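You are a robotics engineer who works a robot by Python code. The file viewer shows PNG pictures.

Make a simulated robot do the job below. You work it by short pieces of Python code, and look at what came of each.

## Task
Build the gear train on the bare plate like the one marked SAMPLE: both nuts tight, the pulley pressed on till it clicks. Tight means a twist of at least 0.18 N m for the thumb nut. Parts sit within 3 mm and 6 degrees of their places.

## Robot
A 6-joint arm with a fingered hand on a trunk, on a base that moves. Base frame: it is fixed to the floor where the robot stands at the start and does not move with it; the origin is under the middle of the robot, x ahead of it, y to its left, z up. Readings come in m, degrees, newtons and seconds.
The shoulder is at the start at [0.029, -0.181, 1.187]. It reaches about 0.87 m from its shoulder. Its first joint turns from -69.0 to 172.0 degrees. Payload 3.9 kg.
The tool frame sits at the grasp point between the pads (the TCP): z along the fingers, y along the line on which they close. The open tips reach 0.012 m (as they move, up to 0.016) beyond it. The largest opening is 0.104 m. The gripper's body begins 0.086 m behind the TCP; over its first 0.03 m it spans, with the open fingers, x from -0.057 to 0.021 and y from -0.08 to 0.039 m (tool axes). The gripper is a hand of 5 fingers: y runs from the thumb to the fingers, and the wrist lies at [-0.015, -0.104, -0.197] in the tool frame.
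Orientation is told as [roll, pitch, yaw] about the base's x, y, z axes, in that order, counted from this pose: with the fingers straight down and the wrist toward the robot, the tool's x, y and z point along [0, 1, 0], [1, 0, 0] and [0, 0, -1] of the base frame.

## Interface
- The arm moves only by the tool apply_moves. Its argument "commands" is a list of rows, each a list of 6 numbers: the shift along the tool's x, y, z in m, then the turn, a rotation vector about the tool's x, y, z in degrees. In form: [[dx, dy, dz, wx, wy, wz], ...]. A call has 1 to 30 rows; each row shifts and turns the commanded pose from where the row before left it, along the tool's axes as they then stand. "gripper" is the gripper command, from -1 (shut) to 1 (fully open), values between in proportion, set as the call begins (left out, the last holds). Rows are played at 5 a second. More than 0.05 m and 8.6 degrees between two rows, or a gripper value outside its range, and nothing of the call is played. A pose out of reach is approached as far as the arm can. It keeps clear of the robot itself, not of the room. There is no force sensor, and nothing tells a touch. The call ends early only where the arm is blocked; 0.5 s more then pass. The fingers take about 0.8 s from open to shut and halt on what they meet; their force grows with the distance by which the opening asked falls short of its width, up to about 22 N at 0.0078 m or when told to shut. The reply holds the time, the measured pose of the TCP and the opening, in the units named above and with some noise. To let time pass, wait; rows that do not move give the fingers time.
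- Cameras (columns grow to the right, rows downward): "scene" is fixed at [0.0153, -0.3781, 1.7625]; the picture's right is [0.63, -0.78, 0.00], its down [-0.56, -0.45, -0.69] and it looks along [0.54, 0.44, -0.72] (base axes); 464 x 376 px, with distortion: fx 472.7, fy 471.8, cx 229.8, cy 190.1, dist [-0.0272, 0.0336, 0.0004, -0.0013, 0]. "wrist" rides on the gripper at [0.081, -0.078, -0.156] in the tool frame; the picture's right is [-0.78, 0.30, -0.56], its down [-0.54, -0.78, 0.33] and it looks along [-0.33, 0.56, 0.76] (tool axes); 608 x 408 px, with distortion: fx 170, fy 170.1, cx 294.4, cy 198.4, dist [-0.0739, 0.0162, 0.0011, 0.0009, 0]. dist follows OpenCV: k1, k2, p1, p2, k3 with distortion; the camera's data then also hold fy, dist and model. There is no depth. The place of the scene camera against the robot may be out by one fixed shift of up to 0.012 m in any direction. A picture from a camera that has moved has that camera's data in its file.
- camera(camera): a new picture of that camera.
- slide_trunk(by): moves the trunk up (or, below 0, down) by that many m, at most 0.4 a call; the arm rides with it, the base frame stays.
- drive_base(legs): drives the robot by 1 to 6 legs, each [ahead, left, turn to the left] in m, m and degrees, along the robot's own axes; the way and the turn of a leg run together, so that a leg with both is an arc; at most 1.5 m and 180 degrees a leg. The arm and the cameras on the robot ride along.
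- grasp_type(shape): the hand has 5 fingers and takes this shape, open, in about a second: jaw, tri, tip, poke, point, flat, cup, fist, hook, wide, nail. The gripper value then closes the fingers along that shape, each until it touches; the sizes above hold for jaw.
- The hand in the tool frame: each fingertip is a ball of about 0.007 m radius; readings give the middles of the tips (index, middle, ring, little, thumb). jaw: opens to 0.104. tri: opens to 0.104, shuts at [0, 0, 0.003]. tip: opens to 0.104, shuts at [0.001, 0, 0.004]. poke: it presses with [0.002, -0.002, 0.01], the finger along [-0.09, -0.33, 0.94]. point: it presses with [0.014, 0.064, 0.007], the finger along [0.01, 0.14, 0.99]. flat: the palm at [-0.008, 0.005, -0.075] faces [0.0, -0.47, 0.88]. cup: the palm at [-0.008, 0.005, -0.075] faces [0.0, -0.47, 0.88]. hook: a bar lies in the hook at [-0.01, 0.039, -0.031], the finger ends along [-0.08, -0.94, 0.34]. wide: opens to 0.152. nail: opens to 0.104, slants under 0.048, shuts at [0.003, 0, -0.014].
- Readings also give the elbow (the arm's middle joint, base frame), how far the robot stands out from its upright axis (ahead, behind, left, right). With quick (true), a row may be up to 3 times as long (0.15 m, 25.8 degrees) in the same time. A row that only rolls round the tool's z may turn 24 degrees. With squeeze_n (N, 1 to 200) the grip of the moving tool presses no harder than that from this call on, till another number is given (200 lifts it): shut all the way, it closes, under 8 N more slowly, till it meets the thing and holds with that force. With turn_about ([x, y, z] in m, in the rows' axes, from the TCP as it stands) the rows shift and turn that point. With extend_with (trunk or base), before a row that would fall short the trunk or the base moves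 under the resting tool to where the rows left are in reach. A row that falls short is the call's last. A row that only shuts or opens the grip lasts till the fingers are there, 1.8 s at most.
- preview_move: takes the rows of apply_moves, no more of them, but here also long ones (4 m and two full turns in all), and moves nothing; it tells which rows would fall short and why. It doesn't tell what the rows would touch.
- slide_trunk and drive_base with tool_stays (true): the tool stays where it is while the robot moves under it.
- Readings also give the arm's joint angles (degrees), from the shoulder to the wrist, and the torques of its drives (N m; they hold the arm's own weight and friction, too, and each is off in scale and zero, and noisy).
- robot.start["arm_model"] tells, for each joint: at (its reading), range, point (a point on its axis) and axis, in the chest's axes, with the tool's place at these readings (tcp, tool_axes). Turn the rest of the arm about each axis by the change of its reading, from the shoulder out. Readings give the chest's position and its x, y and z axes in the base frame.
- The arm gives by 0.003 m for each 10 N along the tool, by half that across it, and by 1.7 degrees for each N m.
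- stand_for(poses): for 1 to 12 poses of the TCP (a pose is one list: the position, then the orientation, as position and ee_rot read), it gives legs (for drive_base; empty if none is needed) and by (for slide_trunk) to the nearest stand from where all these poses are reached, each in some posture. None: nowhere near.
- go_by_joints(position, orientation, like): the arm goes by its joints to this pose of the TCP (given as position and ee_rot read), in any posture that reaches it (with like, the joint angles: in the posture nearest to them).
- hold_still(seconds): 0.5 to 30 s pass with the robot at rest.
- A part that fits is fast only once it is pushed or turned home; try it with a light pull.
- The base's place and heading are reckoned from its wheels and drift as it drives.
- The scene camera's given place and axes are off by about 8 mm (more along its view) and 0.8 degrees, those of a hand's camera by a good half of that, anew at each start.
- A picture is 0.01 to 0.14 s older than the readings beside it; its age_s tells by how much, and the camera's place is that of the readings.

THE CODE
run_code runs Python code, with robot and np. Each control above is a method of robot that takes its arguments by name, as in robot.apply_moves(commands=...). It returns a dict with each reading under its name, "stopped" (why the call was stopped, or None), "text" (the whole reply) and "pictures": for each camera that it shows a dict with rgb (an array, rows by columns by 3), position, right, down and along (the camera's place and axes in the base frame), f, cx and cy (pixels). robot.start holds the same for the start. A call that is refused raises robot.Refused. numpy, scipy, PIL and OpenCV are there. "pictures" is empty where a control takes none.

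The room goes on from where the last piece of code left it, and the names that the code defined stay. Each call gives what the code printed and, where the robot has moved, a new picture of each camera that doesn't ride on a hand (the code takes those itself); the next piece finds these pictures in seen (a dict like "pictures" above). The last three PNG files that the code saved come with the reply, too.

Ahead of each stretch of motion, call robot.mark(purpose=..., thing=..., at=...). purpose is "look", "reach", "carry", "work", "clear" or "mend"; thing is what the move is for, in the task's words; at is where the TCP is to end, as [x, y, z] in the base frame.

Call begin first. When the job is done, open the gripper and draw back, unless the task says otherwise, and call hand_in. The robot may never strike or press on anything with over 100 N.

Request:
begin()

```text
The code runs in /workdir/runs/start0.
time_s: 0.0
position: [0.3381, -0.3905, 1.246]
ee_rot: [0.1, -0.1, 0.0]
finger_gap: 0.1035
shape: jaw
fingertips: [[0.0057, 0.0584, 0.0029], [-0.0112, 0.0591, 0.0034], [-0.0286, 0.0586, -0.0003], [-0.0431, 0.0575, -0.0194], [-0.0006, -0.0594, 0.0024]]
joint angles: [49.5, 103.3, 0.0, 126.7, 105.6, -89.0, 35.5]
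joint torques: [2.94, 8.65, 1.86, -3.17, -1.46, 0.77, 0.0]
elbow: [-0.0037, -0.501, 1.2614]
trunk travel left (down, up): [-0.294, 0.164]
robot x, y, heading: [-0.0045, -0.0035, 0.1]
stands out: [0.414, 0.284, 0.284, 0.583]
chest position: [-0.0118, -0.0055, 1.1887]
chest axes: [[0.9974, 0.0003, -0.0716], [0.0, 1.0, 0.0038], [0.0716, -0.0038, 0.9974]]
at 0 s; pictures: scene
```

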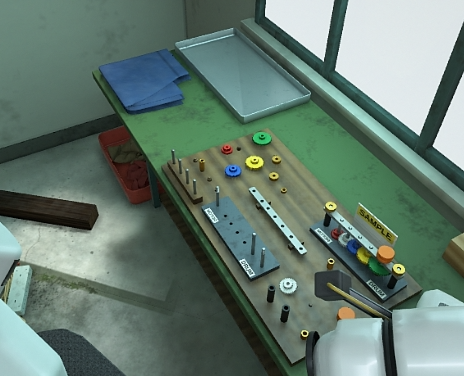

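```python
from PIL import Image
import cv2, json
s=robot.start
print({k:(v if k not in('pictures',) else None) for k,v in s.items()})
p=s['pictures']['scene']
print({k:v for k,v in p.items() if k!='rgb'})
Image.fromarray(p['rgb']).crop((140,110,440,376)).resize((1200,1064),Image.LANCZOS).save('a.png')
r=robot.camera(camera='wrist')
w=r['pictures']['wrist']
print({k:v for k,v in w.items() if k!='rgb'})
Image.fromarray(w['rgb']).resize((1216,816),Image.LANCZOS).save('b.png')
```

```text
{'stopped': None, 'text': 'time_s: 0.0\nposition: [0.3381, -0.3905, 1.246]\nee_rot: [0.1, -0.1, 0.0]\nfinger_gap: 0.1035\nshape: jaw\nfingertips: [[0.0057, 0.0584, 0.0029], [-0.0112, 0.0591, 0.0034], [-0.0286, 0.0586, -0.0003], [-0.0431, 0.0575, -0.0194], [-0.0006, -0.0594, 0.0024]]\njoint angles: [49.5, 103.3, 0.0, 126.7, 105.6, -89.0, 35.5]\njoint torques: [2.94, 8.65, 1.86, -3.17, -1.46, 0.77, 0.0]\nelbow: [-0.0037, -0.501, 1.2614]\ntrunk travel left (down, up): [-0.294, 0.164]\nrobot x, y, heading: [-0.0045, -0.0035, 0.1]\nstands out: [0.414, 0.284, 0.284, 0.583]\nchest position: [-0.0118, -0.0055, 1.1887]\nchest axes: [[0.9974, 0.0003, -0.0716], [0.0, 1.0, 0.0038], [0.0716, -0.0038, 0.9974]]', 'time_s': 0.0, 'position': [0.3381, -0.3905, 1.246], 'ee_rot': [0.1, -0.1, 0.0], 'finger_gap': 0.1035, 'shape': 'jaw', 'fingertips': [[0.0057, 0.0584, 0.0029], [-0.0112, 0.0591, 0.0034], [-0.0286, 0.0586, -0.0003], [-0.0431, 0.0575, -0.0194], [-0.0006, -0.0594, 0.0024]], 'joint angles': [49.5, 103.3, 0.0, 126.7, 105.6, -89.0, 35.5], 'joint torques': [2.94, 8.65, 1.86, -3.17, -1.46, 0.77, 0.0], 'elbow': [-0.0037, -0.501, 1.2614], 'trunk travel left (down, up)': [-0.294, 0.164], 'robot x, y, heading': [-0.0045, -0.0035, 0.1], 'stands out': [0.414, 0.284, 0.284, 0.583], 'chest position': [-0.0118,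 -0.0055, 1.1887], 'chest axes': [[0.9974, 0.0003, -0.0716], [0.0, 1.0, 0.0038], [0.0716, -0.0038, 0.9974]], 'pictures': None, 'arm_model': {'at': [49.55, 103.3, 0.0, 126.7, 105.59, -89.01, 35.47], 'range': [[-66.0, 170.0], [-23.0, 147.0], [0.0, 0.0], [2.0, 144.0], [-164.0, 164.0], [-115.0, 115.0], [-172.0, 172.0]], 'point': [[0.0399, -0.1071, 0.0015], [0.0398, -0.1768, 0.0017], [0.0224, -0.2733, 0.0169], [0.0012, -0.4985, 0.0751], [0.0692, -0.4652, 0.1426], [0.225, -0.3951, 0.2734], [0.2611, -0.3954, 0.232]], 'axis': [[-0.0003, -1.0, 0.0038], [-0.6488, -0.0027, -0.761], [0.0, 0.0, 0.0], [-0.7405, 0.2327, 0.6305], [0.625, 0.5834, 0.5187], [0.437, -0.8121, 0.3867], [0.6575, -0.005, -0.7534]], 'slides': [False, False, False, False, False, False, False], 'tcp': [0.3433, -0.3813, 0.0841], 'tool_axes': [[0.0003, 1.0, -0.0064], [0.9974, 0.0002, 0.0717], [0.0717, -0.0064, -0.9974]]}}
{'position': array([ 0.0153, -0.3781,  1.7625]), 'right': array([ 0.6308, -0.7759,  0.    ]), 'down': array([-0.5591, -0.4545, -0.6934]), 'along': array([ 0.538 ,  0.4374, -0.7205]), 'f': 472.7, 'cx': 229.8, 'cy': 190.1, 'fy': 471.8, 'dist': array([-0.0272,  0.0336,  0.0004, -0.0013,  0.    ]), 'model': 'radial', 'age_s': 0.079}
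{'position': array([ 0.2594, -0.31  ,  1.4002]), 'right': array([ 0.2969, -0.7748,  0.5582]), 'down': array([-0.7756, -0.5366, -0.3324]), 'along': array([ 0.5571, -0.3342, -0.7602]), 'f': 170.0, 'cx': 294.4, 'cy': 198.4, 'fy': 170.1, 'dist': array([-0.0739,  0.0162,  0.0011,  0.0009,  0.    ]), 'model': 'radial', 'age_s': 0.023}
at 0 s; pictures: a.png, b.png
```

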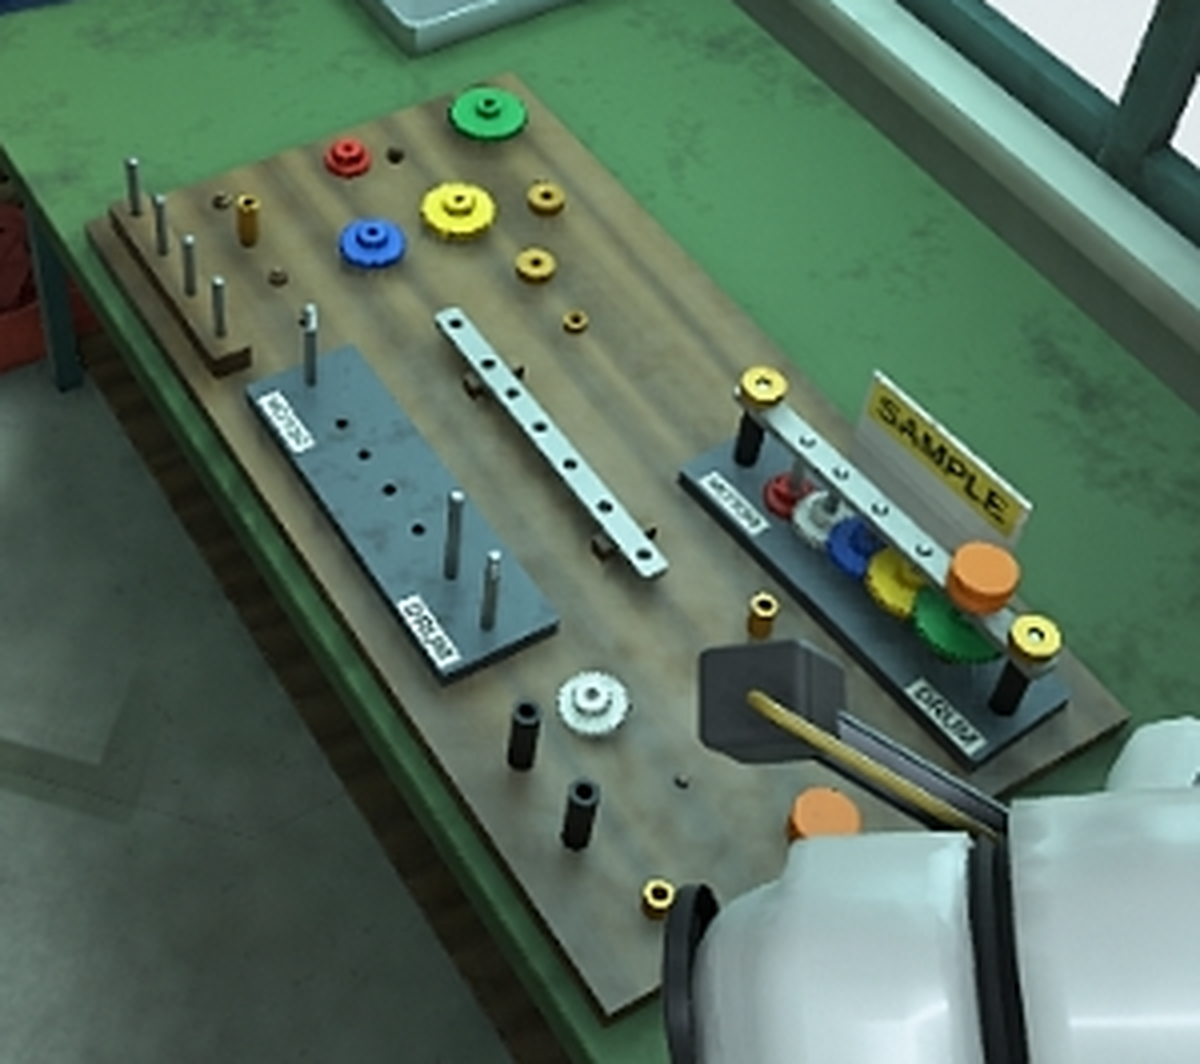

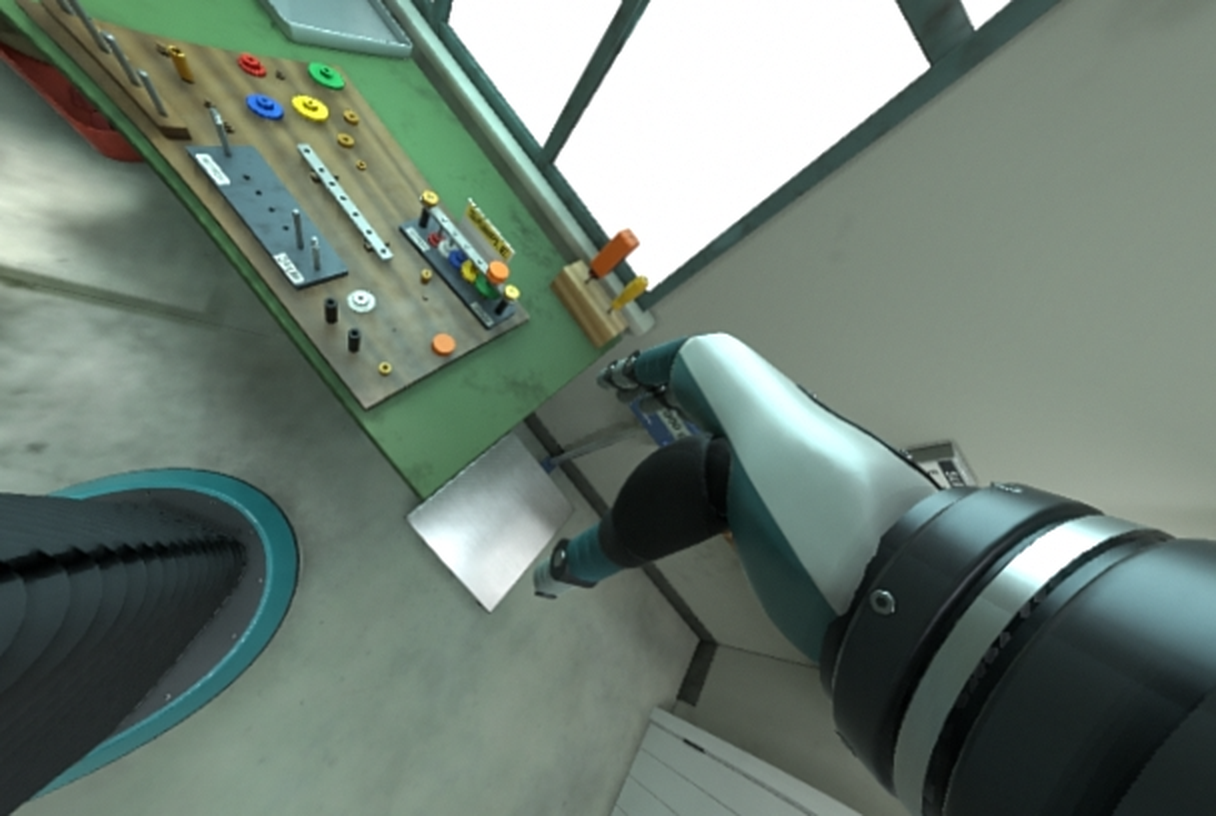

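```python
import pickle
def grab(cam,n=8):
    ims=[];ps=[]
    for i in range(n):
        r=robot.camera(camera=cam); p=r['pictures'][cam]; ims.append(p['rgb'].astype(np.float32)); ps.append(p)
    q=dict(ps[-1]); q['rgb']=np.mean(ims,0)
    for k in('position','right','down','along'): q[k]=np.mean([x[k] for x in ps],0)
    q['std']=np.std(ims,0).mean()
    q['r']={k:v for k,v in r.items() if k not in('pictures','text')}
    return q
def crop(p,box,sc,name,gamma=1.0,grid=0):
    a=p['rgb'] if isinstance(p,dict) else p
    x0,y0,x1,y1=box
    a=np.clip(a,0,255)/255.
    a=(a**gamma*255).astype(np.float32)
    M=np.array([[sc,0,(-x0+0.5)*sc-0.5],[0,sc,(-y0+0.5)*sc-0.5]],float)
    o=cv2.warpAffine(a,M,(int((x1-x0)*sc),int((y1-y0)*sc)),flags=cv2.INTER_CUBIC)
    o=np.clip(o,0,255).astype(np.uint8).copy()
    if grid:
        for x in range((x0+grid-1)//grid*grid,x1,grid):
            X=int((x-x0+0.5)*sc); cv2.line(o,(X,0),(X,8),(255,255,0),1); cv2.putText(o,str(x),(X+2,20),0,0.4,(255,255,0),1)
        for y in range((y0+grid-1)//grid*grid,y1,grid):
            Y=int((y-y0+0.5)*sc); cv2.line(o,(0,Y),(8,Y),(255,255,0),1); cv2.putText(o,str(y),(10,Y+4),0,0.4,(255,255,0),1)
    if name: Image.fromarray(o).save(name)
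    return o
S0=grab('scene',12); W0=grab('wrist',12)
print(S0['std'],W0['std'],S0['r']['time_s'])
crop(S0,(300,190,430,320),8,'a.png',0.7,10)
crop(S0,(155,120,305,230),8,'b.png',0.7,10)
crop(S0,(195,175,365,365),6,'c.png',0.7,10)
```

```text
Traceback (most recent call last):
  File "code2", line 28, in <module>
    print(S0['std'],W0['std'],S0['r']['time_s'])
                              ~~~~~~~^^^^^^^^^^
KeyError: 'time_s'
at 0 s; pictures: none, as the robot has not moved
```

```python
print(S0['std'],W0['std'],S0['r'])
crop(S0,(300,190,430,320),8,'a.png',0.7,10)
crop(S0,(155,120,305,230),8,'b.png',0.7,10)
crop(S0,(195,175,365,365),6,'c.png',0.7,10)
```

```text
0.7167746 5.699009 {'stopped': None, 'taken': ''}
at 0 s; pictures: a.png, b.png, c.png
```

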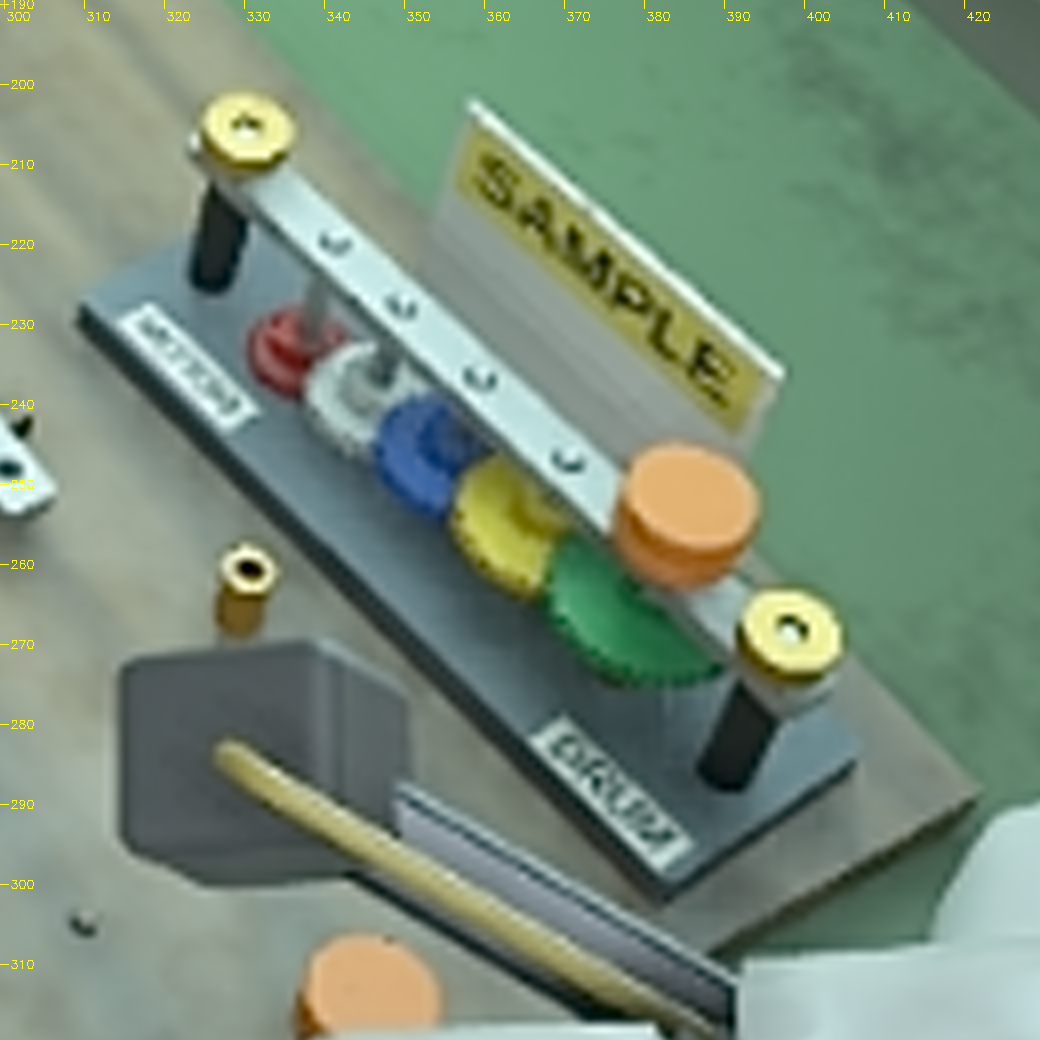

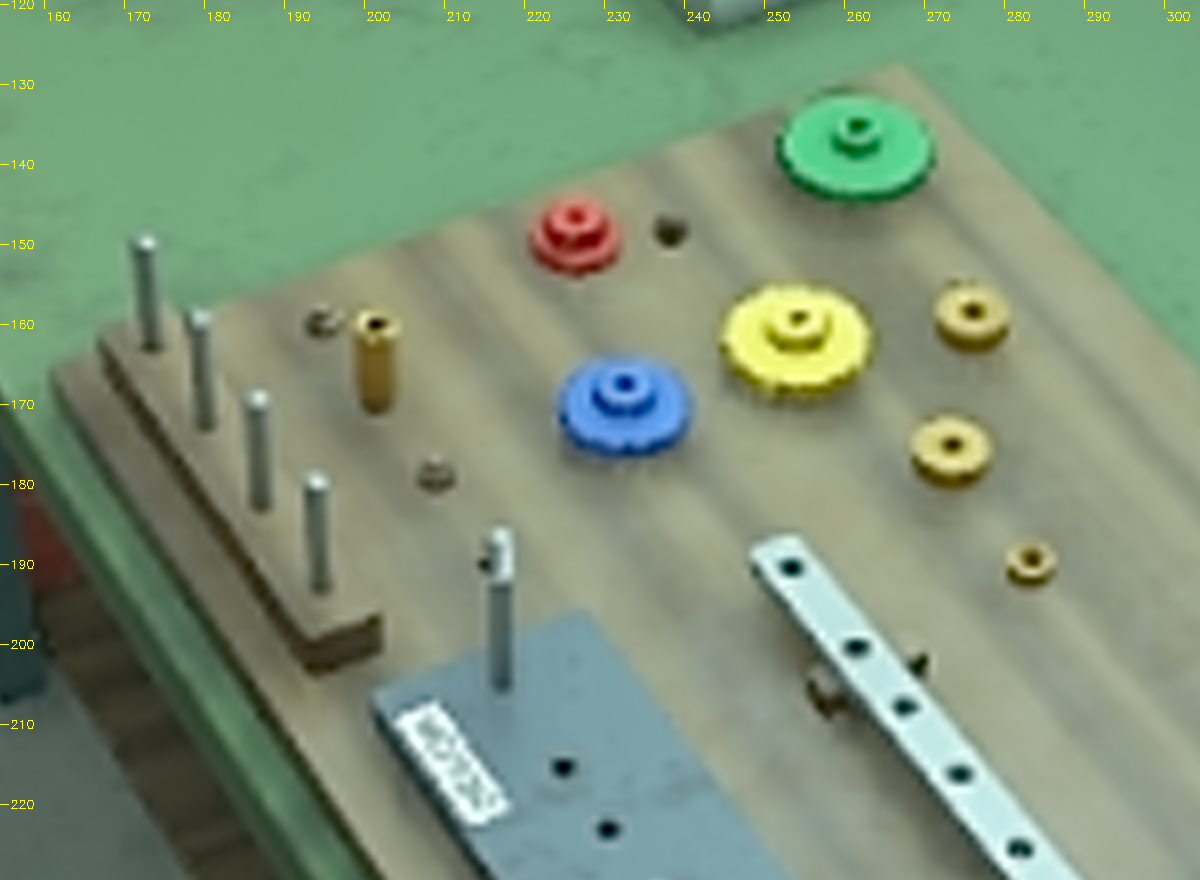

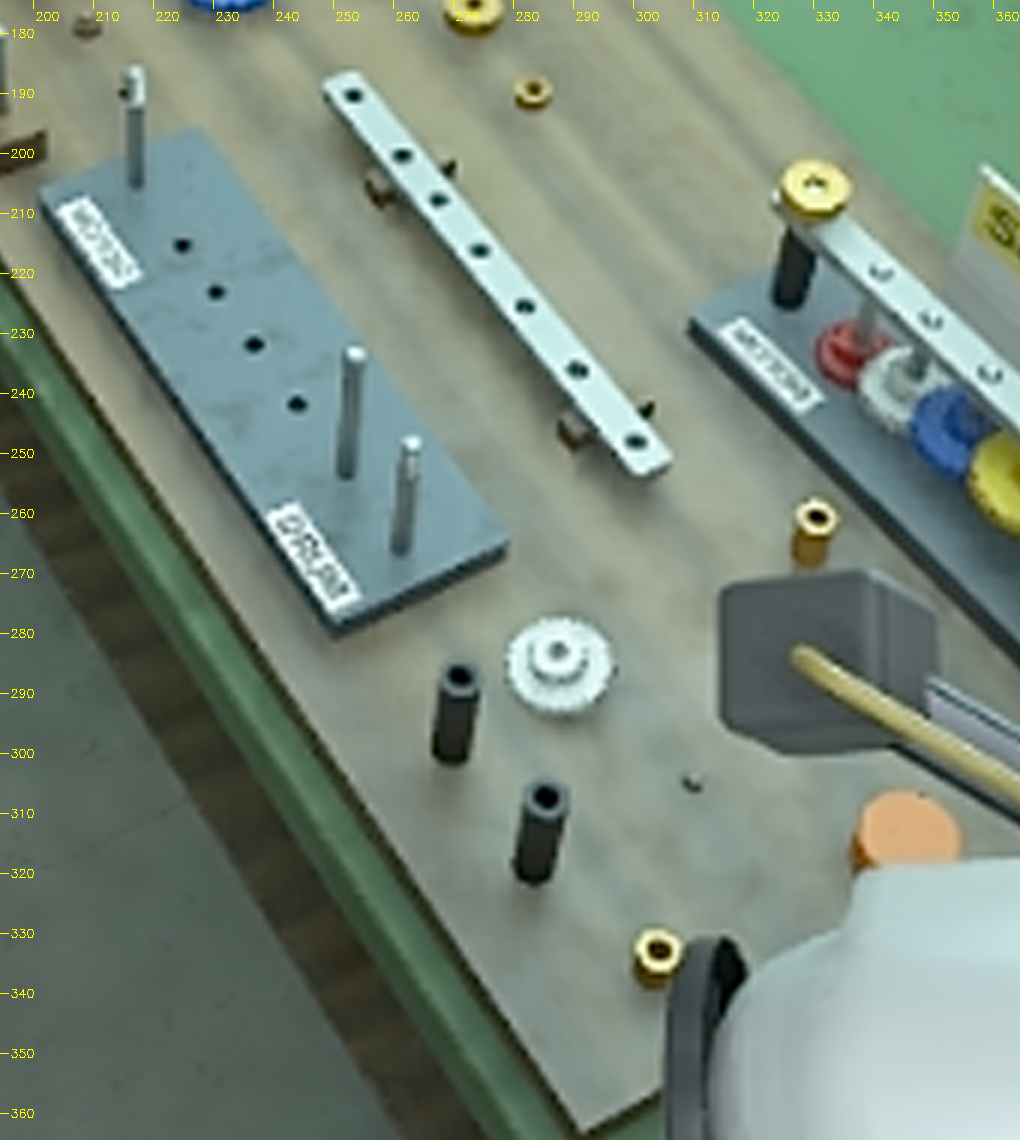

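```python
crop(W0,(185,80,285,180),10,'a.png',0.7,10)
crop(W0,(10,0,200,110),6,'b.png',0.7,10)
crop(W0,(85,45,235,210),7,'c.png',0.7,10)
```

```text
at 0 s; pictures: a.png, b.png, c.png
```

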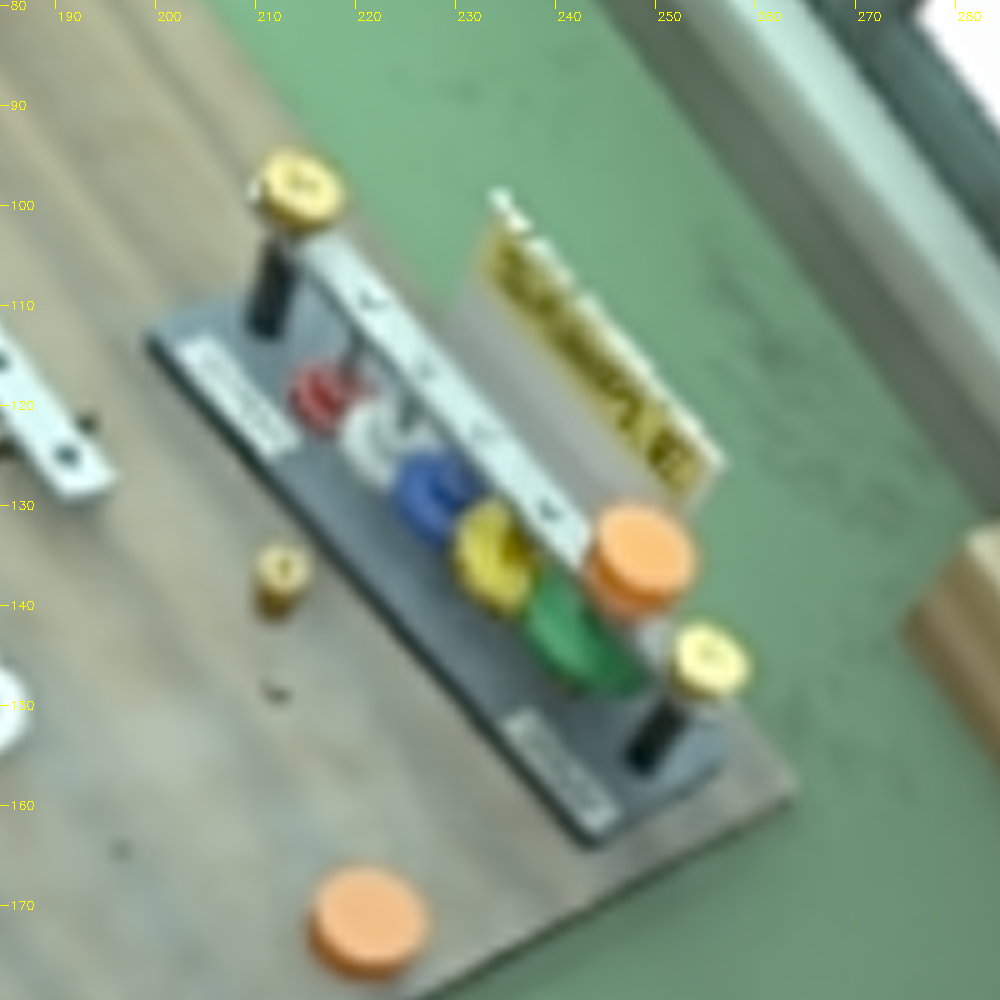

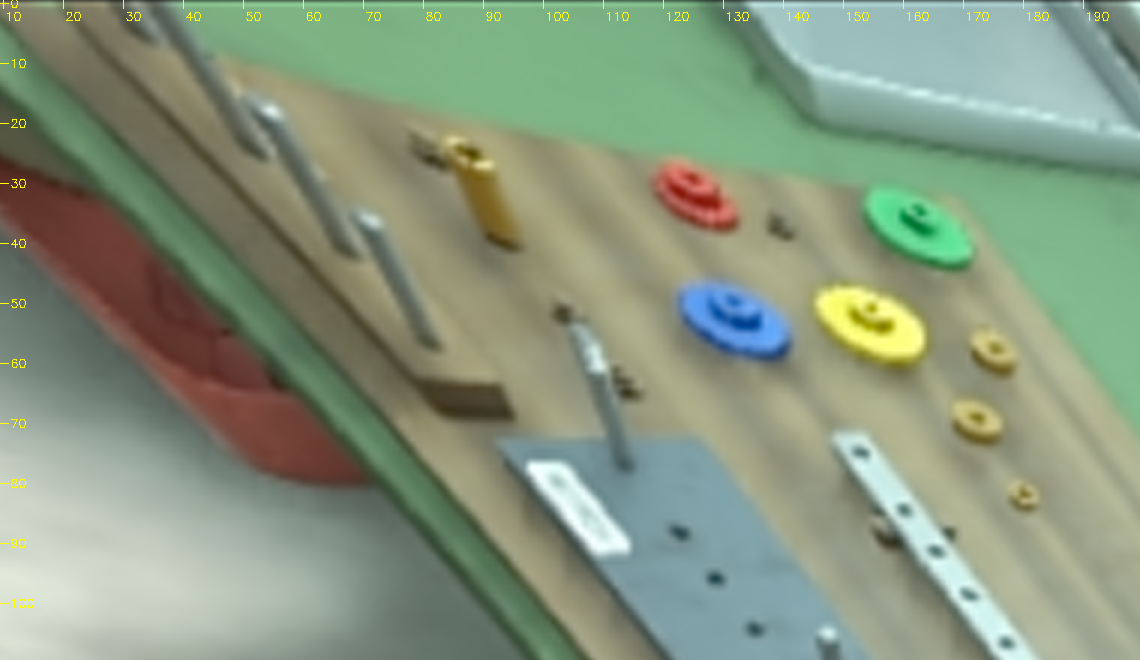

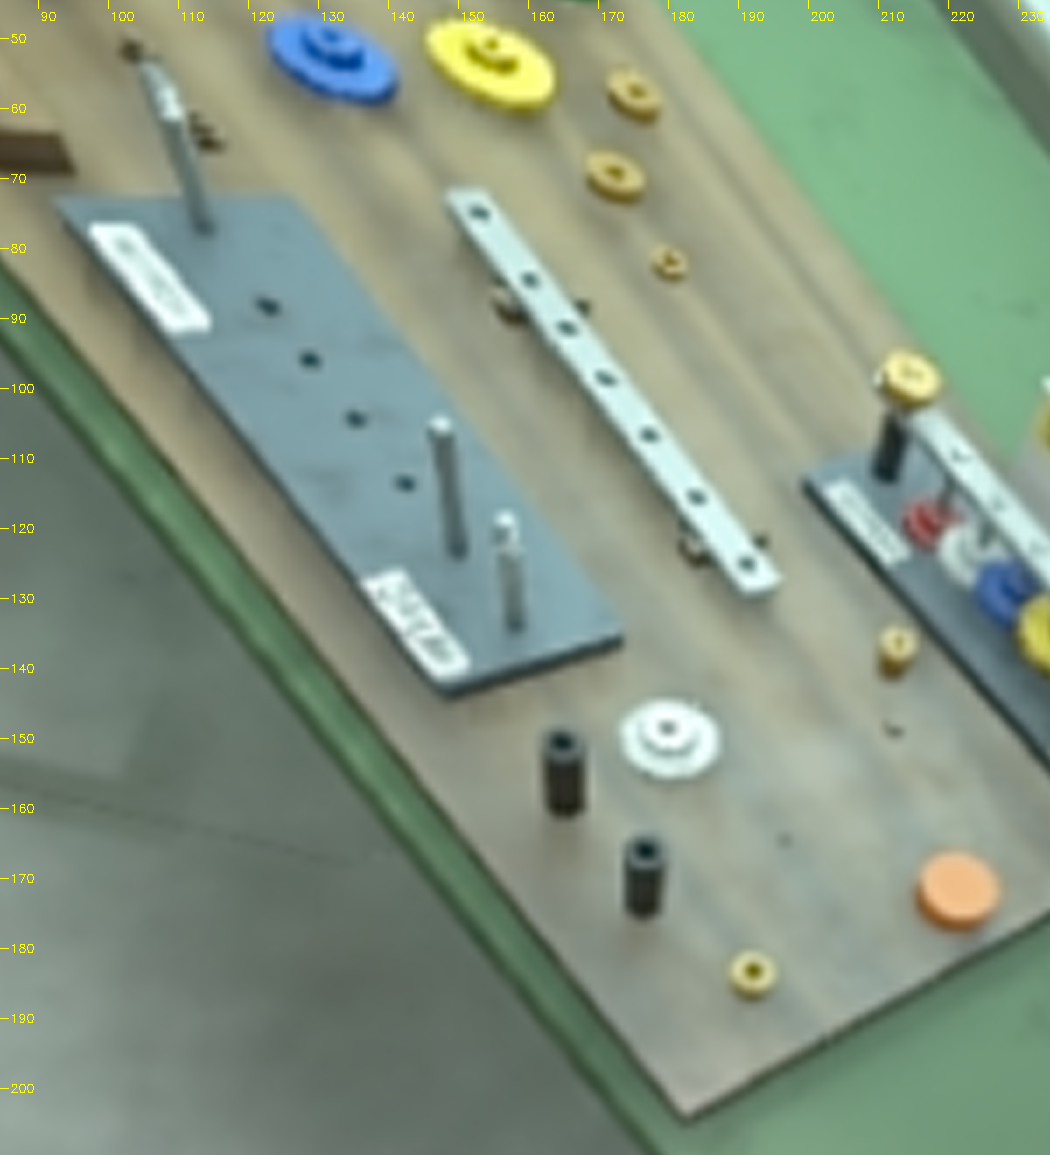

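```python
from scipy.spatial.transform import Rotation as Rot
from scipy.optimize import least_squares
np.set_printoptions(precision=4,suppress=True,linewidth=160)
def camR(p):
    R=np.array([p['right'],p['down'],p['along']]).T
    u,_,vt=np.linalg.svd(R); return u@vt
def Kof(p): return np.array([[p['f'],0,p['cx']],[0,p['fy'],p['cy']],[0,0,1]])
def undist(p,uv):
    uv=np.asarray(uv,float).reshape(-1,2)
    k1,k2,p1,p2,k3=p['dist']
    xd=(uv[:,0]-p['cx'])/p['f']; yd=(uv[:,1]-p['cy'])/p['fy']; x=xd.copy(); y=yd.copy()
    for i in range(40):
        r2=x*x+y*y; rad=1+k1*r2+k2*r2*r2+k3*r2**3
        dx=2*p1*x*y+p2*(r2+2*x*x); dy=p1*(r2+2*y*y)+2*p2*x*y
        x=(xd-dx)/rad; y=(yd-dy)/rad
    return np.c_[x,y,np.ones(len(x))]
def projc(p,Xc):
    Xc=np.asarray(Xc,float).reshape(-1,3)
    k1,k2,p1,p2,k3=p['dist']
    x=Xc[:,0]/Xc[:,2]; y=Xc[:,1]/Xc[:,2]; r2=x*x+y*y; rad=1+k1*r2+k2*r2*r2+k3*r2**3
    xd=x*rad+2*p1*x*y+p2*(r2+2*x*x); yd=y*rad+p1*(r2+2*y*y)+2*p2*x*y
    return np.c_[xd*p['f']+p['cx'],yd*p['fy']+p['cy']]
def proj(p,X): return projc(p,(np.asarray(X,float).reshape(-1,3)-p['position'])@camR(p))
def ray(p,uv):
    d=undist(p,uv)@camR(p).T; return d/np.linalg.norm(d,axis=1)[:,None]
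def onz(p,uv,z):
    d=ray(p,uv); t=(z-p['position'][2])/d[:,2]; return p['position']+d*t[:,None]
def tri(obs):
    A=np.zeros((3,3));b=np.zeros(3)
    for p,uv in obs:
        d=ray(p,uv)[0]; M=np.eye(3)-np.outer(d,d); A+=M; b+=M@p['position']
    X=np.linalg.solve(A,b); return X,[ (proj(p,X)[0]-uv) for p,uv in obs]
pts={'h1':((224.4,214.9),(122.3,87.9)),'h2':((230,222.6),(128.3,95.4)),'h3':((236.3,231.4),(134.9,103.9)),'h4':((243.5,241.4),(142,113.1)),
'drumtop':((253.2,233),(147,105.2)),'postBtop':((262.6,247.9),(156.3,118.4)),'postAtop':((216.6,186),(105.5,53.5)),
'b0':((253,189.9),(152.5,74.5)),'b6':((300,247.5),(190.8,124.7)),'white':((287.1,282.4),(179.3,148)),
'sl1':((270.7,286.6),(164.4,150.2)),'sl2':((285,306.8),(176.3,165.6)),'sp2':((303.9,332.3),(191.6,182.8)),'sp3':((330.2,260),(212.4,135.9)),
'sp1':((283,188.7),(179.8,81.3)),'sp4':((201.1,159.5),(86.8,24.5)),'red':((226,146),(124,29)),'blue':((232.1,167),(131.2,49.5)),'yel':((254,158.8),(154.2,50.7)),'green':((261.3,134.6),(162.2,34.2)),
'n1':((275.6,158),(174.9,57.2)),'n2':((273.1,174.5),(171.9,68.7)),'bc':((291,363),(182,204.3)),'sn1':((329.8,204.8),(214,97.5)),'sn2':((398,267.7),(255,145)),'pul':((345.5,313),(221,170.5))}
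for k,(a,b) in pts.items():
    X,e=tri([(S0,np.array(a)),(W0,np.array(b))]); print(k,X,e[0],e[1])
```

```text
h1 [0.654  0.1545 0.8106] [ 1.5313 -2.0619] [-1.4675  1.5161]
h2 [0.6432 0.1266 0.8098] [ 1.5054 -2.1292] [-1.3965  1.5649]
h3 [0.6347 0.0989 0.8027] [ 1.392  -2.1282] [-1.2402  1.5575]
h4 [0.6257 0.0684 0.7939] [ 1.2381 -2.1162] [-1.0552  1.5366]
drumtop [0.603  0.0234 0.8848] [ 1.4665 -1.973 ] [-1.3465  1.4495]
postBtop [ 0.5909 -0.014   0.8709] [ 1.4396 -2.2333] [-1.2511  1.6259]
postAtop [0.659  0.1824 0.8989] [ 1.9577 -2.0495] [-2.2761  1.433 ]
b0 [0.7545 0.1332 0.8388] [ 2.3493 -1.6972] [-2.1686  0.9123]
b6 [ 0.6732 -0.0727  0.8344] [ 2.4758 -1.5809] [-1.895   0.8764]
white [ 0.642  -0.0629  0.7076] [ 0.2681 -1.5841] [-0.1809  1.0245]
sl1 [ 0.5698 -0.0566  0.7679] [ 0.0508 -1.2868] [-0.0046  0.8997]
sl2 [ 0.5636 -0.1067  0.7298] [-0.113 -0.3  ] [0.09   0.1965]
sp2 [ 0.5455 -0.1795  0.7095] [0.9875 0.6903] [-0.6782 -0.4028]
sp3 [ 0.5599 -0.1952  1.0062] [3.1781 0.2706] [-2.5052 -0.4957]
sp1 [0.8034 0.0672 0.8452] [ 2.771  -1.1552] [-2.2875  0.3639]
sp4 [0.7484 0.3168 0.8503] [ 1.9315 -1.8319] [-2.5177  1.0573]
red [0.8539 0.3098 0.8337] [ 2.2114 -1.5307] [-2.4519  0.5925]
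blue [0.7911 0.2358 0.8371] [ 2.2602 -1.7049] [-2.3428  0.8642]
yel [0.849  0.2009 0.8467] [ 2.3931 -1.3215] [-2.2677  0.457 ]
green [0.9411 0.2418 0.8561] [ 2.6965 -1.1142] [-2.5312  0.0603]
n1 [0.8871 0.1503 0.8509] [ 2.8915 -1.0697] [-2.4901  0.13  ]
n2 [0.8334 0.1213 0.8435] [ 2.6834 -1.2128] [-2.3112  0.3708]
bc [ 0.4375 -0.2097  0.7699] [1.5986 0.9712] [-1.1921 -0.5139]
sn1 [ 0.7206 -0.1058  0.9669] [2.8188 0.063 ] [-2.1125 -0.5091]
sn2 [ 0.6096 -0.3021  1.0244] [-0.2344 -0.5706] [0.1075 0.3967]
pul [ 0.5559 -0.2555  0.8825] [ 2.5673 -1.6718] [-1.7505  1.0047]
at 0 s; pictures: none, as the robot has not moved
```

```python
def adj(p,x):
    q=dict(p); R=Rot.from_rotvec(x[3:6]).as_matrix()@camR(p); q['position']=p['position']+x[:3]; q['right'],q['down'],q['along']=R.T; return q
# heights over the board (guess, sigma)
hg={'h1':(.008,.001),'h2':(.008,.001),'h3':(.008,.001),'h4':(.008,.001),'drumtop':(.07,.02),'postBtop':(.065,.02),'postAtop':(.065,.02),'b0':(.015,.002),'b6':(.015,.002),'white':(.012,.003),'sl1':(.045,.01),'sl2':(.045,.01),'sp2':(.012,.003),'sp3':(.02,.005),'sp1':(.006,.002),'sp4':(.03,.008),'red':(.012,.003),'blue':(.012,.003),'yel':(.012,.003),'green':(.012,.003),'n1':(.008,.003),'n2':(.008,.003),'bc':(0,.001),'sn1':(.065,.01),'sn2':(.065,.01),'pul':(.015,.005)}
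ks=list(pts)
def res(x):
    a=adj(S0,x[:6]); b=adj(W0,x[6:12]); z=x[12]; X=x[13:].reshape(-1,3)
    r=[(proj(a,X)-np.array([pts[k][0] for k in ks])).ravel()/.3,(proj(b,X)-np.array([pts[k][1] for k in ks])).ravel()/.3,x[:3]/.009,x[3:6]/.01,x[6:9]/.004,x[9:12]/.006,[(X[i,2]-z-hg[k][0])/hg[k][1] for i,k in enumerate(ks)]]
    return np.concatenate(r)
x0=np.r_[np.zeros(12),.83,np.array([onz(S0,pts[k][0],.84)[0] for k in ks]).ravel()]
o=least_squares(res,x0); print(o.cost,o.x[:13]); C=np.linalg.inv(o.jac.T@o.jac); print(np.sqrt(np.diag(C))[:13])
for k,X in zip(ks,o.x[13:].reshape(-1,3)): print(k,X)
Sa=adj(S0,o.x[:6]); zb=o.x[12]
print('board corners',onz(Sa,[(161,166),(267,128),(422,289),(291,363)],zb))
print('table edge',onz(Sa,[(93,72),(200,250),(285,376)],zb-.01))
print('rack tops',onz(Sa,[(172.2,149.3),(179,158.6),(186.2,168.8),(193.6,179.4)],zb+.06))
```

```text
6.996290877602015 [ 0.0039  0.0018  0.     -0.0033 -0.0065 -0.0054 -0.0008 -0.0004 -0.      0.0038  0.0009  0.002   0.8487]
[0.0064 0.0051 0.0079 0.0058 0.0057 0.0052 0.0038 0.0037 0.0039 0.0047 0.0048 0.0051 0.0141]
h1 [0.6295 0.124  0.8566]
h2 [0.6186 0.0972 0.8567]
h3 [0.6063 0.0673 0.8566]
h4 [0.5929 0.0345 0.8566]
drumtop [0.5807 0.0003 0.9269]
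postBtop [ 0.5631 -0.0393  0.9231]
postAtop [0.6445 0.1612 0.926 ]
b0 [0.7406 0.1171 0.8636]
b6 [ 0.6582 -0.084   0.8636]
white [ 0.5594 -0.1137  0.8612]
sl1 [ 0.511  -0.1012  0.8903]
sl2 [ 0.4891 -0.153   0.8919]
sp2 [ 0.4814 -0.2085  0.8606]
sp3 [ 0.6683 -0.1596  0.8686]
sp1 [0.8023 0.0621 0.8544]
sp4 [0.7313 0.2909 0.8791]
red [0.8371 0.2878 0.8592]
blue [0.7771 0.2173 0.8611]
yel [0.8424 0.1904 0.8613]
green [0.9431 0.238  0.8617]
n1 [0.8895 0.1472 0.8561]
n2 [0.8291 0.1136 0.8559]
bc [ 0.4148 -0.2228  0.8488]
sn1 [ 0.7694 -0.0889  0.9236]
sn2 [ 0.7078 -0.2964  0.9177]
pul [ 0.5727 -0.254   0.8635]
board corners [[ 0.6636  0.3837  0.8487]
 [ 0.9936  0.2518  0.8487]
 [ 0.7441 -0.3574  0.8487]
 [ 0.4151 -0.2224  0.8487]]
table edge [[ 0.8709  0.9305  0.8387]
 [ 0.5168  0.1085  0.8387]
 [ 0.3899 -0.2263  0.8387]]
rack tops [[0.6888 0.3574 0.9087]
 [0.6727 0.3169 0.9087]
 [0.6554 0.2749 0.9087]
 [0.6381 0.2333 0.9087]]
at 0 s; pictures: none, as the robot has not moved
```

```python
am=robot.start['arm_model']
A_at=np.array(am['at']);A_pt=np.array(am['point']);A_ax=np.array(am['axis']);A_rg=np.array(am['range'])
JI=[0,1,3,4,5,6]
def fk(q):
    R=np.eye(3);t=np.zeros(3);P=[];AX=[]
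    for i in JI:
        a=A_ax[i]/np.linalg.norm(A_ax[i]); P.append(R@A_pt[i]+t); AX.append(R@a)
        Ri=cv2.Rodrigues(a*np.radians(q[i]-A_at[i]))[0]; ti=A_pt[i]-Ri@A_pt[i]
        t=R@ti+t; R=R@Ri
    return R@np.array(am['tcp'])+t, R@np.array(am['tool_axes']).T, np.array(P), np.array(AX)
R0=np.array([[0,1,0],[1,0,0],[0,0,-1.]]).T
def Rtool(rpy): return Rot.from_euler('xyz',rpy,degrees=True).as_matrix()@R0
def rpy_of(R): return Rot.from_matrix(R@R0.T).as_euler('xyz',degrees=True)
def ik(p,R,q0):
    q=np.array(q0,float)
    for it in range(60):
        x,Rx,P,AX=fk(q); e=np.r_[p-x,0.3*cv2.Rodrigues(R@Rx.T)[0].ravel()]
        if np.linalg.norm(e)<2e-4: break
        J=np.r_[np.cross(AX,x-P).T,0.3*AX.T]
        dq=J.T@np.linalg.solve(J@J.T+1e-4*np.eye(6),e); m=np.abs(dq).max()
        if m>.3: dq*=.3/m
        q[JI]+=np.degrees(dq); q=np.clip(q,A_rg[:,0],A_rg[:,1])
    return q,np.linalg.norm(e)
Rc=np.array(robot.start['chest axes']).T; pc=np.array(robot.start['chest position'])-np.array([-0.0045,-0.0035,0])
print(fk(A_at)[2],np.linalg.norm(A_pt[3]-A_pt[1]),np.linalg.norm(A_pt[5]-A_pt[3]))
# table frame: u depth, v along
def yawrange(du,dv,z,dz=0):
    out=[];p=Rc.T@(np.array([du,dv,z])-pc-[0,0,dz])
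    q0,e=ik(p,Rc.T@Rtool([0,0,20]),A_at)
    if e>1e-3: return None
    for sg in(-1,1):
        q=q0;y=20
        while abs(y)<270:
            q2,e=ik(p,Rc.T@Rtool([0,0,y+sg*10]),q)
            if e>1e-3 or np.abs(q2-q).max()>35: break
            q=q2;y+=sg*10
        out.append(y)
    return out,q0.round(0)
T={'postA':(.536,.393,.92),'postB':(.536,.176,.92),'green':(.783,.577,.855),'rack':(.503,.591,.9),'pul':(.626,-.019,.86),'sp2':(.525,-.011,.855),'nut':(.768,.472,.855)}
for bu,bv,dz in[(0.05,.45,0),(0.1,.45,0),(0.1,.52,0),(0.1,.52,-.08),(0.1,.52,.08)]:
    print(bu,bv,dz)
    for k,(u,v,z) in T.items(): print('  ',k,yawrange(u-bu,v-bv,z,dz))
```

```text
[[ 0.0399 -0.1071  0.0015]
 [ 0.0398 -0.1768  0.0017]
 [ 0.0012 -0.4985  0.0751]
 [ 0.0692 -0.4652  0.1426]
 [ 0.225  -0.3951  0.2734]
 [ 0.2611 -0.3954  0.232 ]] 0.3322174137518983 0.31638724689848036
0.05 0.45 0
   postA None
   postB ([-80, 80], array([ 22.,  27.,   0., 123.,  38., -99.,   0.]))
   green None
   rack None
   pul ([-120, 50], array([ 39.,  39.,   0.,  73.,  52., -79., -30.]))
   sp2 ([-100, 80], array([  6.,  63.,   0., 100.,  71., -61., -12.]))
   nut None
0.1 0.45 0
   postA None
   postB ([-70, 90], array([ 11.,  40.,   0., 134.,  45., -92.,  11.]))
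   green None
   rack None
   pul ([-150, 80], array([ 25.,  48.,   0.,  87.,  61., -74., -22.]))
   sp2 None
   nut None
0.1 0.52 0
   postA None
   postB None
   green None
   rack None
   pul ([-130, 50], array([ 33.,  50.,   0.,  71.,  65., -75., -35.]))
   sp2 None
   nut None
0.1 0.52 -0.08
   postA None
   postB None
   green None
   rack None
   pul ([-140, 50], array([ 38.,  54.,   0.,  76.,  67., -83., -29.]))
   sp2 None
   nut None
0.1 0.52 0.08
   postA ([20, 70], array([ 11., -20.,   0., 125.,  -6., -97., -26.]))
   postB ([-90, 90], array([ -4.,  55.,   0., 122.,  51., -64.,   7.]))
   green None
   rack None
   pul ([-120, 40], array([ 33.,  45.,   0.,  60.,  63., -68., -44.]))
   sp2 ([-140, 80], array([ -5.,  67.,   0.,  88.,  85., -47., -31.]))
   nut ([-50, 60], array([ 45., -16.,   0.,  56.,  -4., -62., -13.]))
at 0 s; pictures: none, as the robot has not moved
```

```python
def yawset(du,dv,z,dz=0):
    p=Rc.T@(np.array([du,dv,z])-pc-[0,0,dz]); ok=[]
    q=np.array([20,30,0,100,40,-70,0.])
    for y in range(-150,151,15):
        good=False
        for q0 in (q,np.array([20,30,0,100,40,-70,0.])):
            q2,e=ik(p,Rc.T@Rtool([0,0,y]),q0)
            if e<1e-3 and q2[5]<0: good=True;q=q2;break
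        ok.append('#' if good else '.')
    ok[10]='O' if ok[10]=='#' else '|'
    return ''.join(ok)
import time;t=time.time()
for dz in(0,.08,.15):
  print('dz',dz)
  for du in(.42,.52,.62,.72):
    print(du,'  '.join(f'{dv:+.2f}:'+yawset(du,dv,.88,dz) for dv in(.05,-.1,-.25,-.4,-.55,-.68)))
print(time.time()-t)
```

```text
dz 0
0.42 +0.05:..........|..........  -0.10:..........|..........  -0.25:....######O######....  -0.40:.....####.|...###....  -0.55:....###...|.####.....  -0.68:.######..#O#.........
0.52 +0.05:..........|..........  -0.10:..........|####......  -0.25:....######O#####.....  -0.40:....######O#####.....  -0.55:.#########O###.......  -0.68:....######|..........
0.62 +0.05:..........|...###....  -0.10:...##....#O#######...  -0.25:..########O######....  -0.40:...#######O####......  -0.55:.....#####O..........  -0.68:..........|..........
0.72 +0.05:..........|.#........  -0.10:.......###O###.......  -0.25:......####O##........  -0.40:.......###O..........  -0.55:..........|..........  -0.68:..........|..........
dz 0.08
0.42 +0.05:..........|..........  -0.10:..........|.####.....  -0.25:...#######O######....  -0.40:....######O######....  -0.55:.#########O#####.....  -0.68:..########O#.........
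0.52 +0.05:..........|......###.  -0.10:..........|######....  -0.25:...#######O######....  -0.40:.#########O#######...  -0.55:..########O##........  -0.68:.....####.|..........
0.62 +0.05:..........|...###....  -0.10:....######O######....  -0.25:...#######O#####.....  -0.40:....######O###.......  -0.55:......####|..........  -0.68:..........|..........
0.72 +0.05:..........|..........  -0.10:........##O##........  -0.25:.......###O#.........  -0.40:..........|..........  -0.55:..........|..........  -0.68:..........|..........
dz 0.15
0.42 +0.05:..........|..........  -0.10:..........|.#####....  -0.25:..########O#######...  -0.40:..########O#######...  -0.55:##########O####......  -0.68:...#######O..........
0.52 +0.05:..........|....####..  -0.10:.##.......O##########  -0.25:##########O#########.  -0.40:.#########O#####.....  -0.55:...#######O#.........  -0.68:..........|..........
0.62 +0.05:..........|..###.....  -0.10:.....#####O#####.....  -0.25:....######O####......  -0.40:.....#####O##........  -0.55:..........|..........  -0.68:..........|..........
0.72 +0.05:..........|..........  -0.10:..........|..........  -0.25:..........|..........  -0.40:..........|..........  -0.55:..........|..........  -0.68:..........|..........
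59.534897565841675
at 0 s; pictures: none, as the robot has not moved
```

```python
import os; print(os.cpu_count())
def yawsetT(st,u,v,z,ys):
    bu,bv,h,dz=st; Rz=Rot.from_euler('z',h,degrees=True).as_matrix()
    p=Rc.T@(Rz.T@np.array([u-bu,v-bv,z])-pc-[0,0,dz]); ok=[]
    q=np.array([20,30,0,100,40,-70,0.])
    for y in ys:
        good=False
        for q0 in (q,):
            q2,e=ik(p,Rc.T@Rtool([0,0,y-h]),q0)
            if e<1e-3 and q2[5]<0: good=True;q=q2;break
        ok.append(('O' if y==0 else '#') if good else ('|' if y==0 else '.'))
    return ''.join(ok)
T={'postA':(.536,.393,.92),'postB':(.536,.176,.92),'green':(.783,.577,.855),'rack':(.503,.591,.9),'red':(.666,.583,.855),'pul':(.626,-.019,.86),'sp2':(.525,-.011,.855)}
ys=list(range(-80,101,20));print(list(T))
for h in(20,35,50):
  for bu in(0,.06):
    for bv in(.45,.52,.59):
        st=(bu,bv,h,.05); print(st,' '.join(yawsetT(st,*T[k],ys) for k in T))
```

```text
2
['postA', 'postB', 'green', 'rack', 'red', 'pul', 'sp2']
(0, 0.45, 20, 0.05) .###O##### .###|...## ....|..... ....|...## ..##O####. ####O##... #...|..###
(0, 0.52, 20, 0.05) .###O##### .#..|...## ....|..... ....|.###. .###O##### ####O#.... #...|.##..
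(0, 0.59, 20, 0.05) .###O##### #...|...## ...#|..... ....O##### ####O##### ####|..... #...|#....
(0.06, 0.45, 20, 0.05) ...#O##### ..#.|..... ...#O##... ....|..... ....|##### ##..|.##.. ....|....#
(0.06, 0.52, 20, 0.05) .###O##### ....|..... ..##O###.. ....|..##. ####O##### ##..|##... ....|...#.
(0.06, 0.59, 20, 0.05) ..##O....# ....|..... .###O###.. ....|.###. ####O##### ##..O..... ....|.#...
(0, 0.45, 35, 0.05) ..##O#.... ....|..... ....O##... .#..|##### .###O##### ....|.#... ....|....#
(0, 0.52, 35, 0.05) ...#|..... ....|..... ...#O##... .###O##### ####O##### ....|#.... ....|..#..
(0, 0.59, 35, 0.05) ....|..... ....|..... ..##O###.. ..##O##### ####O##### #..#|..... ....|.....
(0.06, 0.45, 35, 0.05) ..##O#.... ....|..... ..##O####. ....|..### ####O##### ....|...#. ....|.....
(0.06, 0.52, 35, 0.05) ...#|..... ....|..... .###O####. ....|##### ####O##### ....|.#... ....|.....
(0.06, 0.59, 35, 0.05) ....|..... ....|..... ####O####. .###O##### .###O##### ....|..... ....|.#...
(0, 0.45, 50, 0.05) ....|..... ....|..... ..##O###.. ..##O##### ####O##### ....|..... ....|.....
(0, 0.52, 50, 0.05) ....|..... ....|..... .###O###.. ...#O##... .###O##### ....|..... ....|.....
(0, 0.59, 50, 0.05) ....|..... ....|..... .###O###.. ...#O..... .###O#.### ....|..... ....|.....
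(0.06, 0.45, 50, 0.05) ....|..... ....|..... .###O##### ..##O##### .###O##### ....|..... ....|.....
(0.06, 0.52, 50, 0.05) ....|..... ....|..... ####O##### ..##O#.... ..##O##### ....|..... ....|.....
(0.06, 0.59, 50, 0.05) ....|..... ....|..... ####O##### ...#|..... ..##O....# ....|..... ....|.....
at 0 s; pictures: none, as the robot has not moved
```

```python
AXN=A_ax/np.maximum(np.linalg.norm(A_ax,axis=1),1e-9)[:,None]
SH=A_pt[1];WR=A_pt[5];EL=A_pt[3];TCP0=np.array(am['tcp']);RT0=Rot.from_matrix(np.array(am['tool_axes']).T).as_matrix()
WT=RT0.T@(WR-TCP0);print(WT,RT0.T@AXN[6])
def rotv(a,th):
    K=np.array([[0,-a[2],a[1]],[a[2],0,-a[0]],[-a[1],a[0],0]]); return np.eye(3)+np.sin(th)[:,None,None]*K+(1-np.cos(th))[:,None,None]*(K@K)
def mv(R,v): return np.einsum('nij,nj->ni',R,v)
def pk1(a,u,v):
    u=u-np.outer(u@a,a);v=v-np.outer(v@a,a); return np.arctan2(np.cross(u,v)@a,(u*v).sum(1))
def pk2(a1,a2,u,v,sg):
    c=a1@a2;al=(c*(u@a2)-v@a1)/(c*c-1);be=(c*(v@a1)-u@a2)/(c*c-1);x=np.cross(a1,a2)
    g2=((u*u).sum(1)-al**2-be**2-2*al*be*c)/(x@x);z=np.outer(al,a1)+np.outer(be,a2)+np.outer(sg*np.sqrt(np.where(g2<0,np.nan,g2)),x)
    return pk1(a1,z,v),pk1(a2,u,z)
def aik(P,R,s1=1,s2=1):
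    n=len(P);w=P+R@WT-SH;a=AXN[3];u=WR-EL;v=SH-EL
    up=u-a*(u@a);vp=v-a*(v@a);d2=(w*w).sum(1)-((u-v)@a)**2
    t0=np.arctan2(np.cross(up,vp)@a,up@vp);c=(up@up+vp@vp-d2)/(2*np.linalg.norm(up)*np.linalg.norm(vp))
    t4=t0-np.sign(t0)*np.arccos(np.where(abs(c)>1,np.nan,c));R4=rotv(a,t4)
    w0=R4@u+EL-SH;t1,t2=pk2(AXN[0],AXN[1],w0,w,s1)
    Ra=rotv(AXN[0],t1)@rotv(AXN[1],t2)@R4;Rw=Ra.transpose(0,2,1)@R@RT0.T
    t5,t6=pk2(AXN[4],AXN[5],np.tile(AXN[6],(n,1)),Rw@AXN[6],s2)
    Rb=(rotv(AXN[4],t5)@rotv(AXN[5],t6)).transpose(0,2,1)@Rw;x=np.cross(AXN[6],[0,1,0.])
    t7=pk1(AXN[6],np.tile(x,(n,1)),Rb@x)
    q=np.degrees(np.c_[t1,t2,0*t1,t4,t5,t6,t7])+A_at
    return (q+180)%360-180
for s1 in(1,-1):
  for s2 in(1,-1): print(s1,s2,aik(TCP0[None],RT0[None],s1,s2))
```

```text
[-0.015  -0.1044 -0.1972] [0.     0.6018 0.7986]
1 1 [[  61.7071   85.2897    0.      126.7      98.962  -109.2122   38.9556]]
1 -1 [[  61.7071   85.2897    0.      126.7     -81.041   109.2175 -141.0375]]
-1 1 [[ 49.55 103.3    0.   126.7  105.59 -89.01  35.47]]
-1 -1 [[  49.55    103.3       0.      126.7     -74.4157   89.0152 -144.5216]]
at 0 s; pictures: none, as the robot has not moved
```

```python
YS=np.arange(-120,121,10);RY=np.array([Rtool([0,0,y]) for y in YS])
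def okmap(st,pts_,s1=-1,Rc=Rc):
    bu,bv,h,dz=st; Rz=Rot.from_euler('z',h,degrees=True).as_matrix()
    P=((np.array(pts_)-[bu,bv,0])@Rz-pc-[0,0,dz])@Rc
    R=(Rc.T@Rz.T)@RY
    q=aik(np.repeat(P,len(YS),0),np.tile(R,(len(P),1,1)),s1,1)
    m=np.minimum(q-A_rg[:,0],A_rg[:,1]-q)[:,JI].min(1); m=np.where(np.isnan(m)|(q[:,3]<25),-99,m)
    return m.reshape(len(P),-1),q.reshape(len(P),-1,7)
def show(m): return ''.join(('O' if y==0 else '#') if x>4 else ('|' if y==0 else '.') for x,y in zip(m,YS))
T={'postA':(.536,.393,.93),'postB':(.536,.176,.93),'postBhi':(.536,.176,.99),'postAhi':(.536,.393,.99),'green':(.783,.577,.855),'rack':(.503,.591,.9),'rackhi':(.503,.591,.96),'pul':(.626,-.019,.86),'sp2':(.525,-.011,.855),'sp2hi':(.525,-.011,.93)}
out=[]
for h in range(-10,41,5):
 for bu in(-.04,0,.04,.08,.12):
  for bv in np.arange(.3,.72,.03):
   for dz in(-.15,-.08,0,.05,.1,.15):
    m,q=okmap((bu,bv,h,dz),list(T.values()))
    c=(m>4); n=c[:,4:21].sum(1); 
    sc=min(n[0]/13,n[1]/13,n[2]/11,n[3]/11,n[4]/5,n[5]/6,n[6]/6,n[7]/5,n[8]/5,n[9]/5)
    out.append((sc+n.sum()/2000,(bu,round(bv,2),h,dz)))
out.sort(reverse=True)
for sc,st in out[:6]:
    print(round(sc,2),st); m,q=okmap(st,list(T.values()))
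    for k,x in zip(T,m): print('   ',k.ljust(8),show(x))
```

```text
0.03 (0.08, np.float64(0.69), 0, -0.15)
    postA    ............O#####.......
    postB    ..#######...|.####.......
    postBhi  ...#########O####........
    postAhi  ............|####........
    green    ............|............
    rack     ............|............
    rackhi   ............|............
    pul      ......###...|............
    sp2      ############O............
    sp2hi    ############O............
0.03 (0, np.float64(0.69), 10, -0.15)
    postA    .........###O######......
    postB    ########....|..##........
    postBhi  ###########.O####........
    postAhi  ..........##O#####.......
    green    ............|............
    rack     ............|............
    rackhi   ............|............
    pul      ............|............
    sp2      ..##########|............
    sp2hi    ..##########|............
0.02 (0.12, np.float64(0.69), -5, -0.15)
    postA    ............|####........
    postB    ...######...|.###........
    postBhi  ....########O####........
    postAhi  ............|.##.........
    green    ............|............
    rack     ............|............
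    rackhi   ............|............
    pul      ....#####...|............
    sp2      ############O............
    sp2hi    ############O............
0.02 (0.04, np.float64(0.69), 5, -0.15)
    postA    ...........#O#####.......
    postB    ########....|..###.......
    postBhi  ..##########O####........
    postAhi  ...........#O#####.......
    green    ............|............
    rack     ............|............
    rackhi   ............|............
    pul      ............|............
    sp2      .###########|............
    sp2hi    ############|............
0.02 (0.04, np.float64(0.66), 5, -0.15)
    postA    ............O#####.......
    postB    ..#######...|..###.......
    postBhi  ...#########O#####.......
    postAhi  ............|####........
    green    ............|............
    rack     ............|............
    rackhi   ............|............
    pul      .....####...|............
    sp2      #######....#O............
    sp2hi    ############O............
0.02 (-0.04, np.float64(0.69), 15, -0.15)
    postA    ........####O######......
    postB    ########....|..##........
    postBhi  ##########..O####........
    postAhi  .........###O#####.......
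    green    ............|............
    rack     ............|............
    rackhi   ............|............
    pul      ............|............
    sp2      ...########.|............
    sp2hi    ...#######..|............
at 0 s; pictures: none, as the robot has not moved
```

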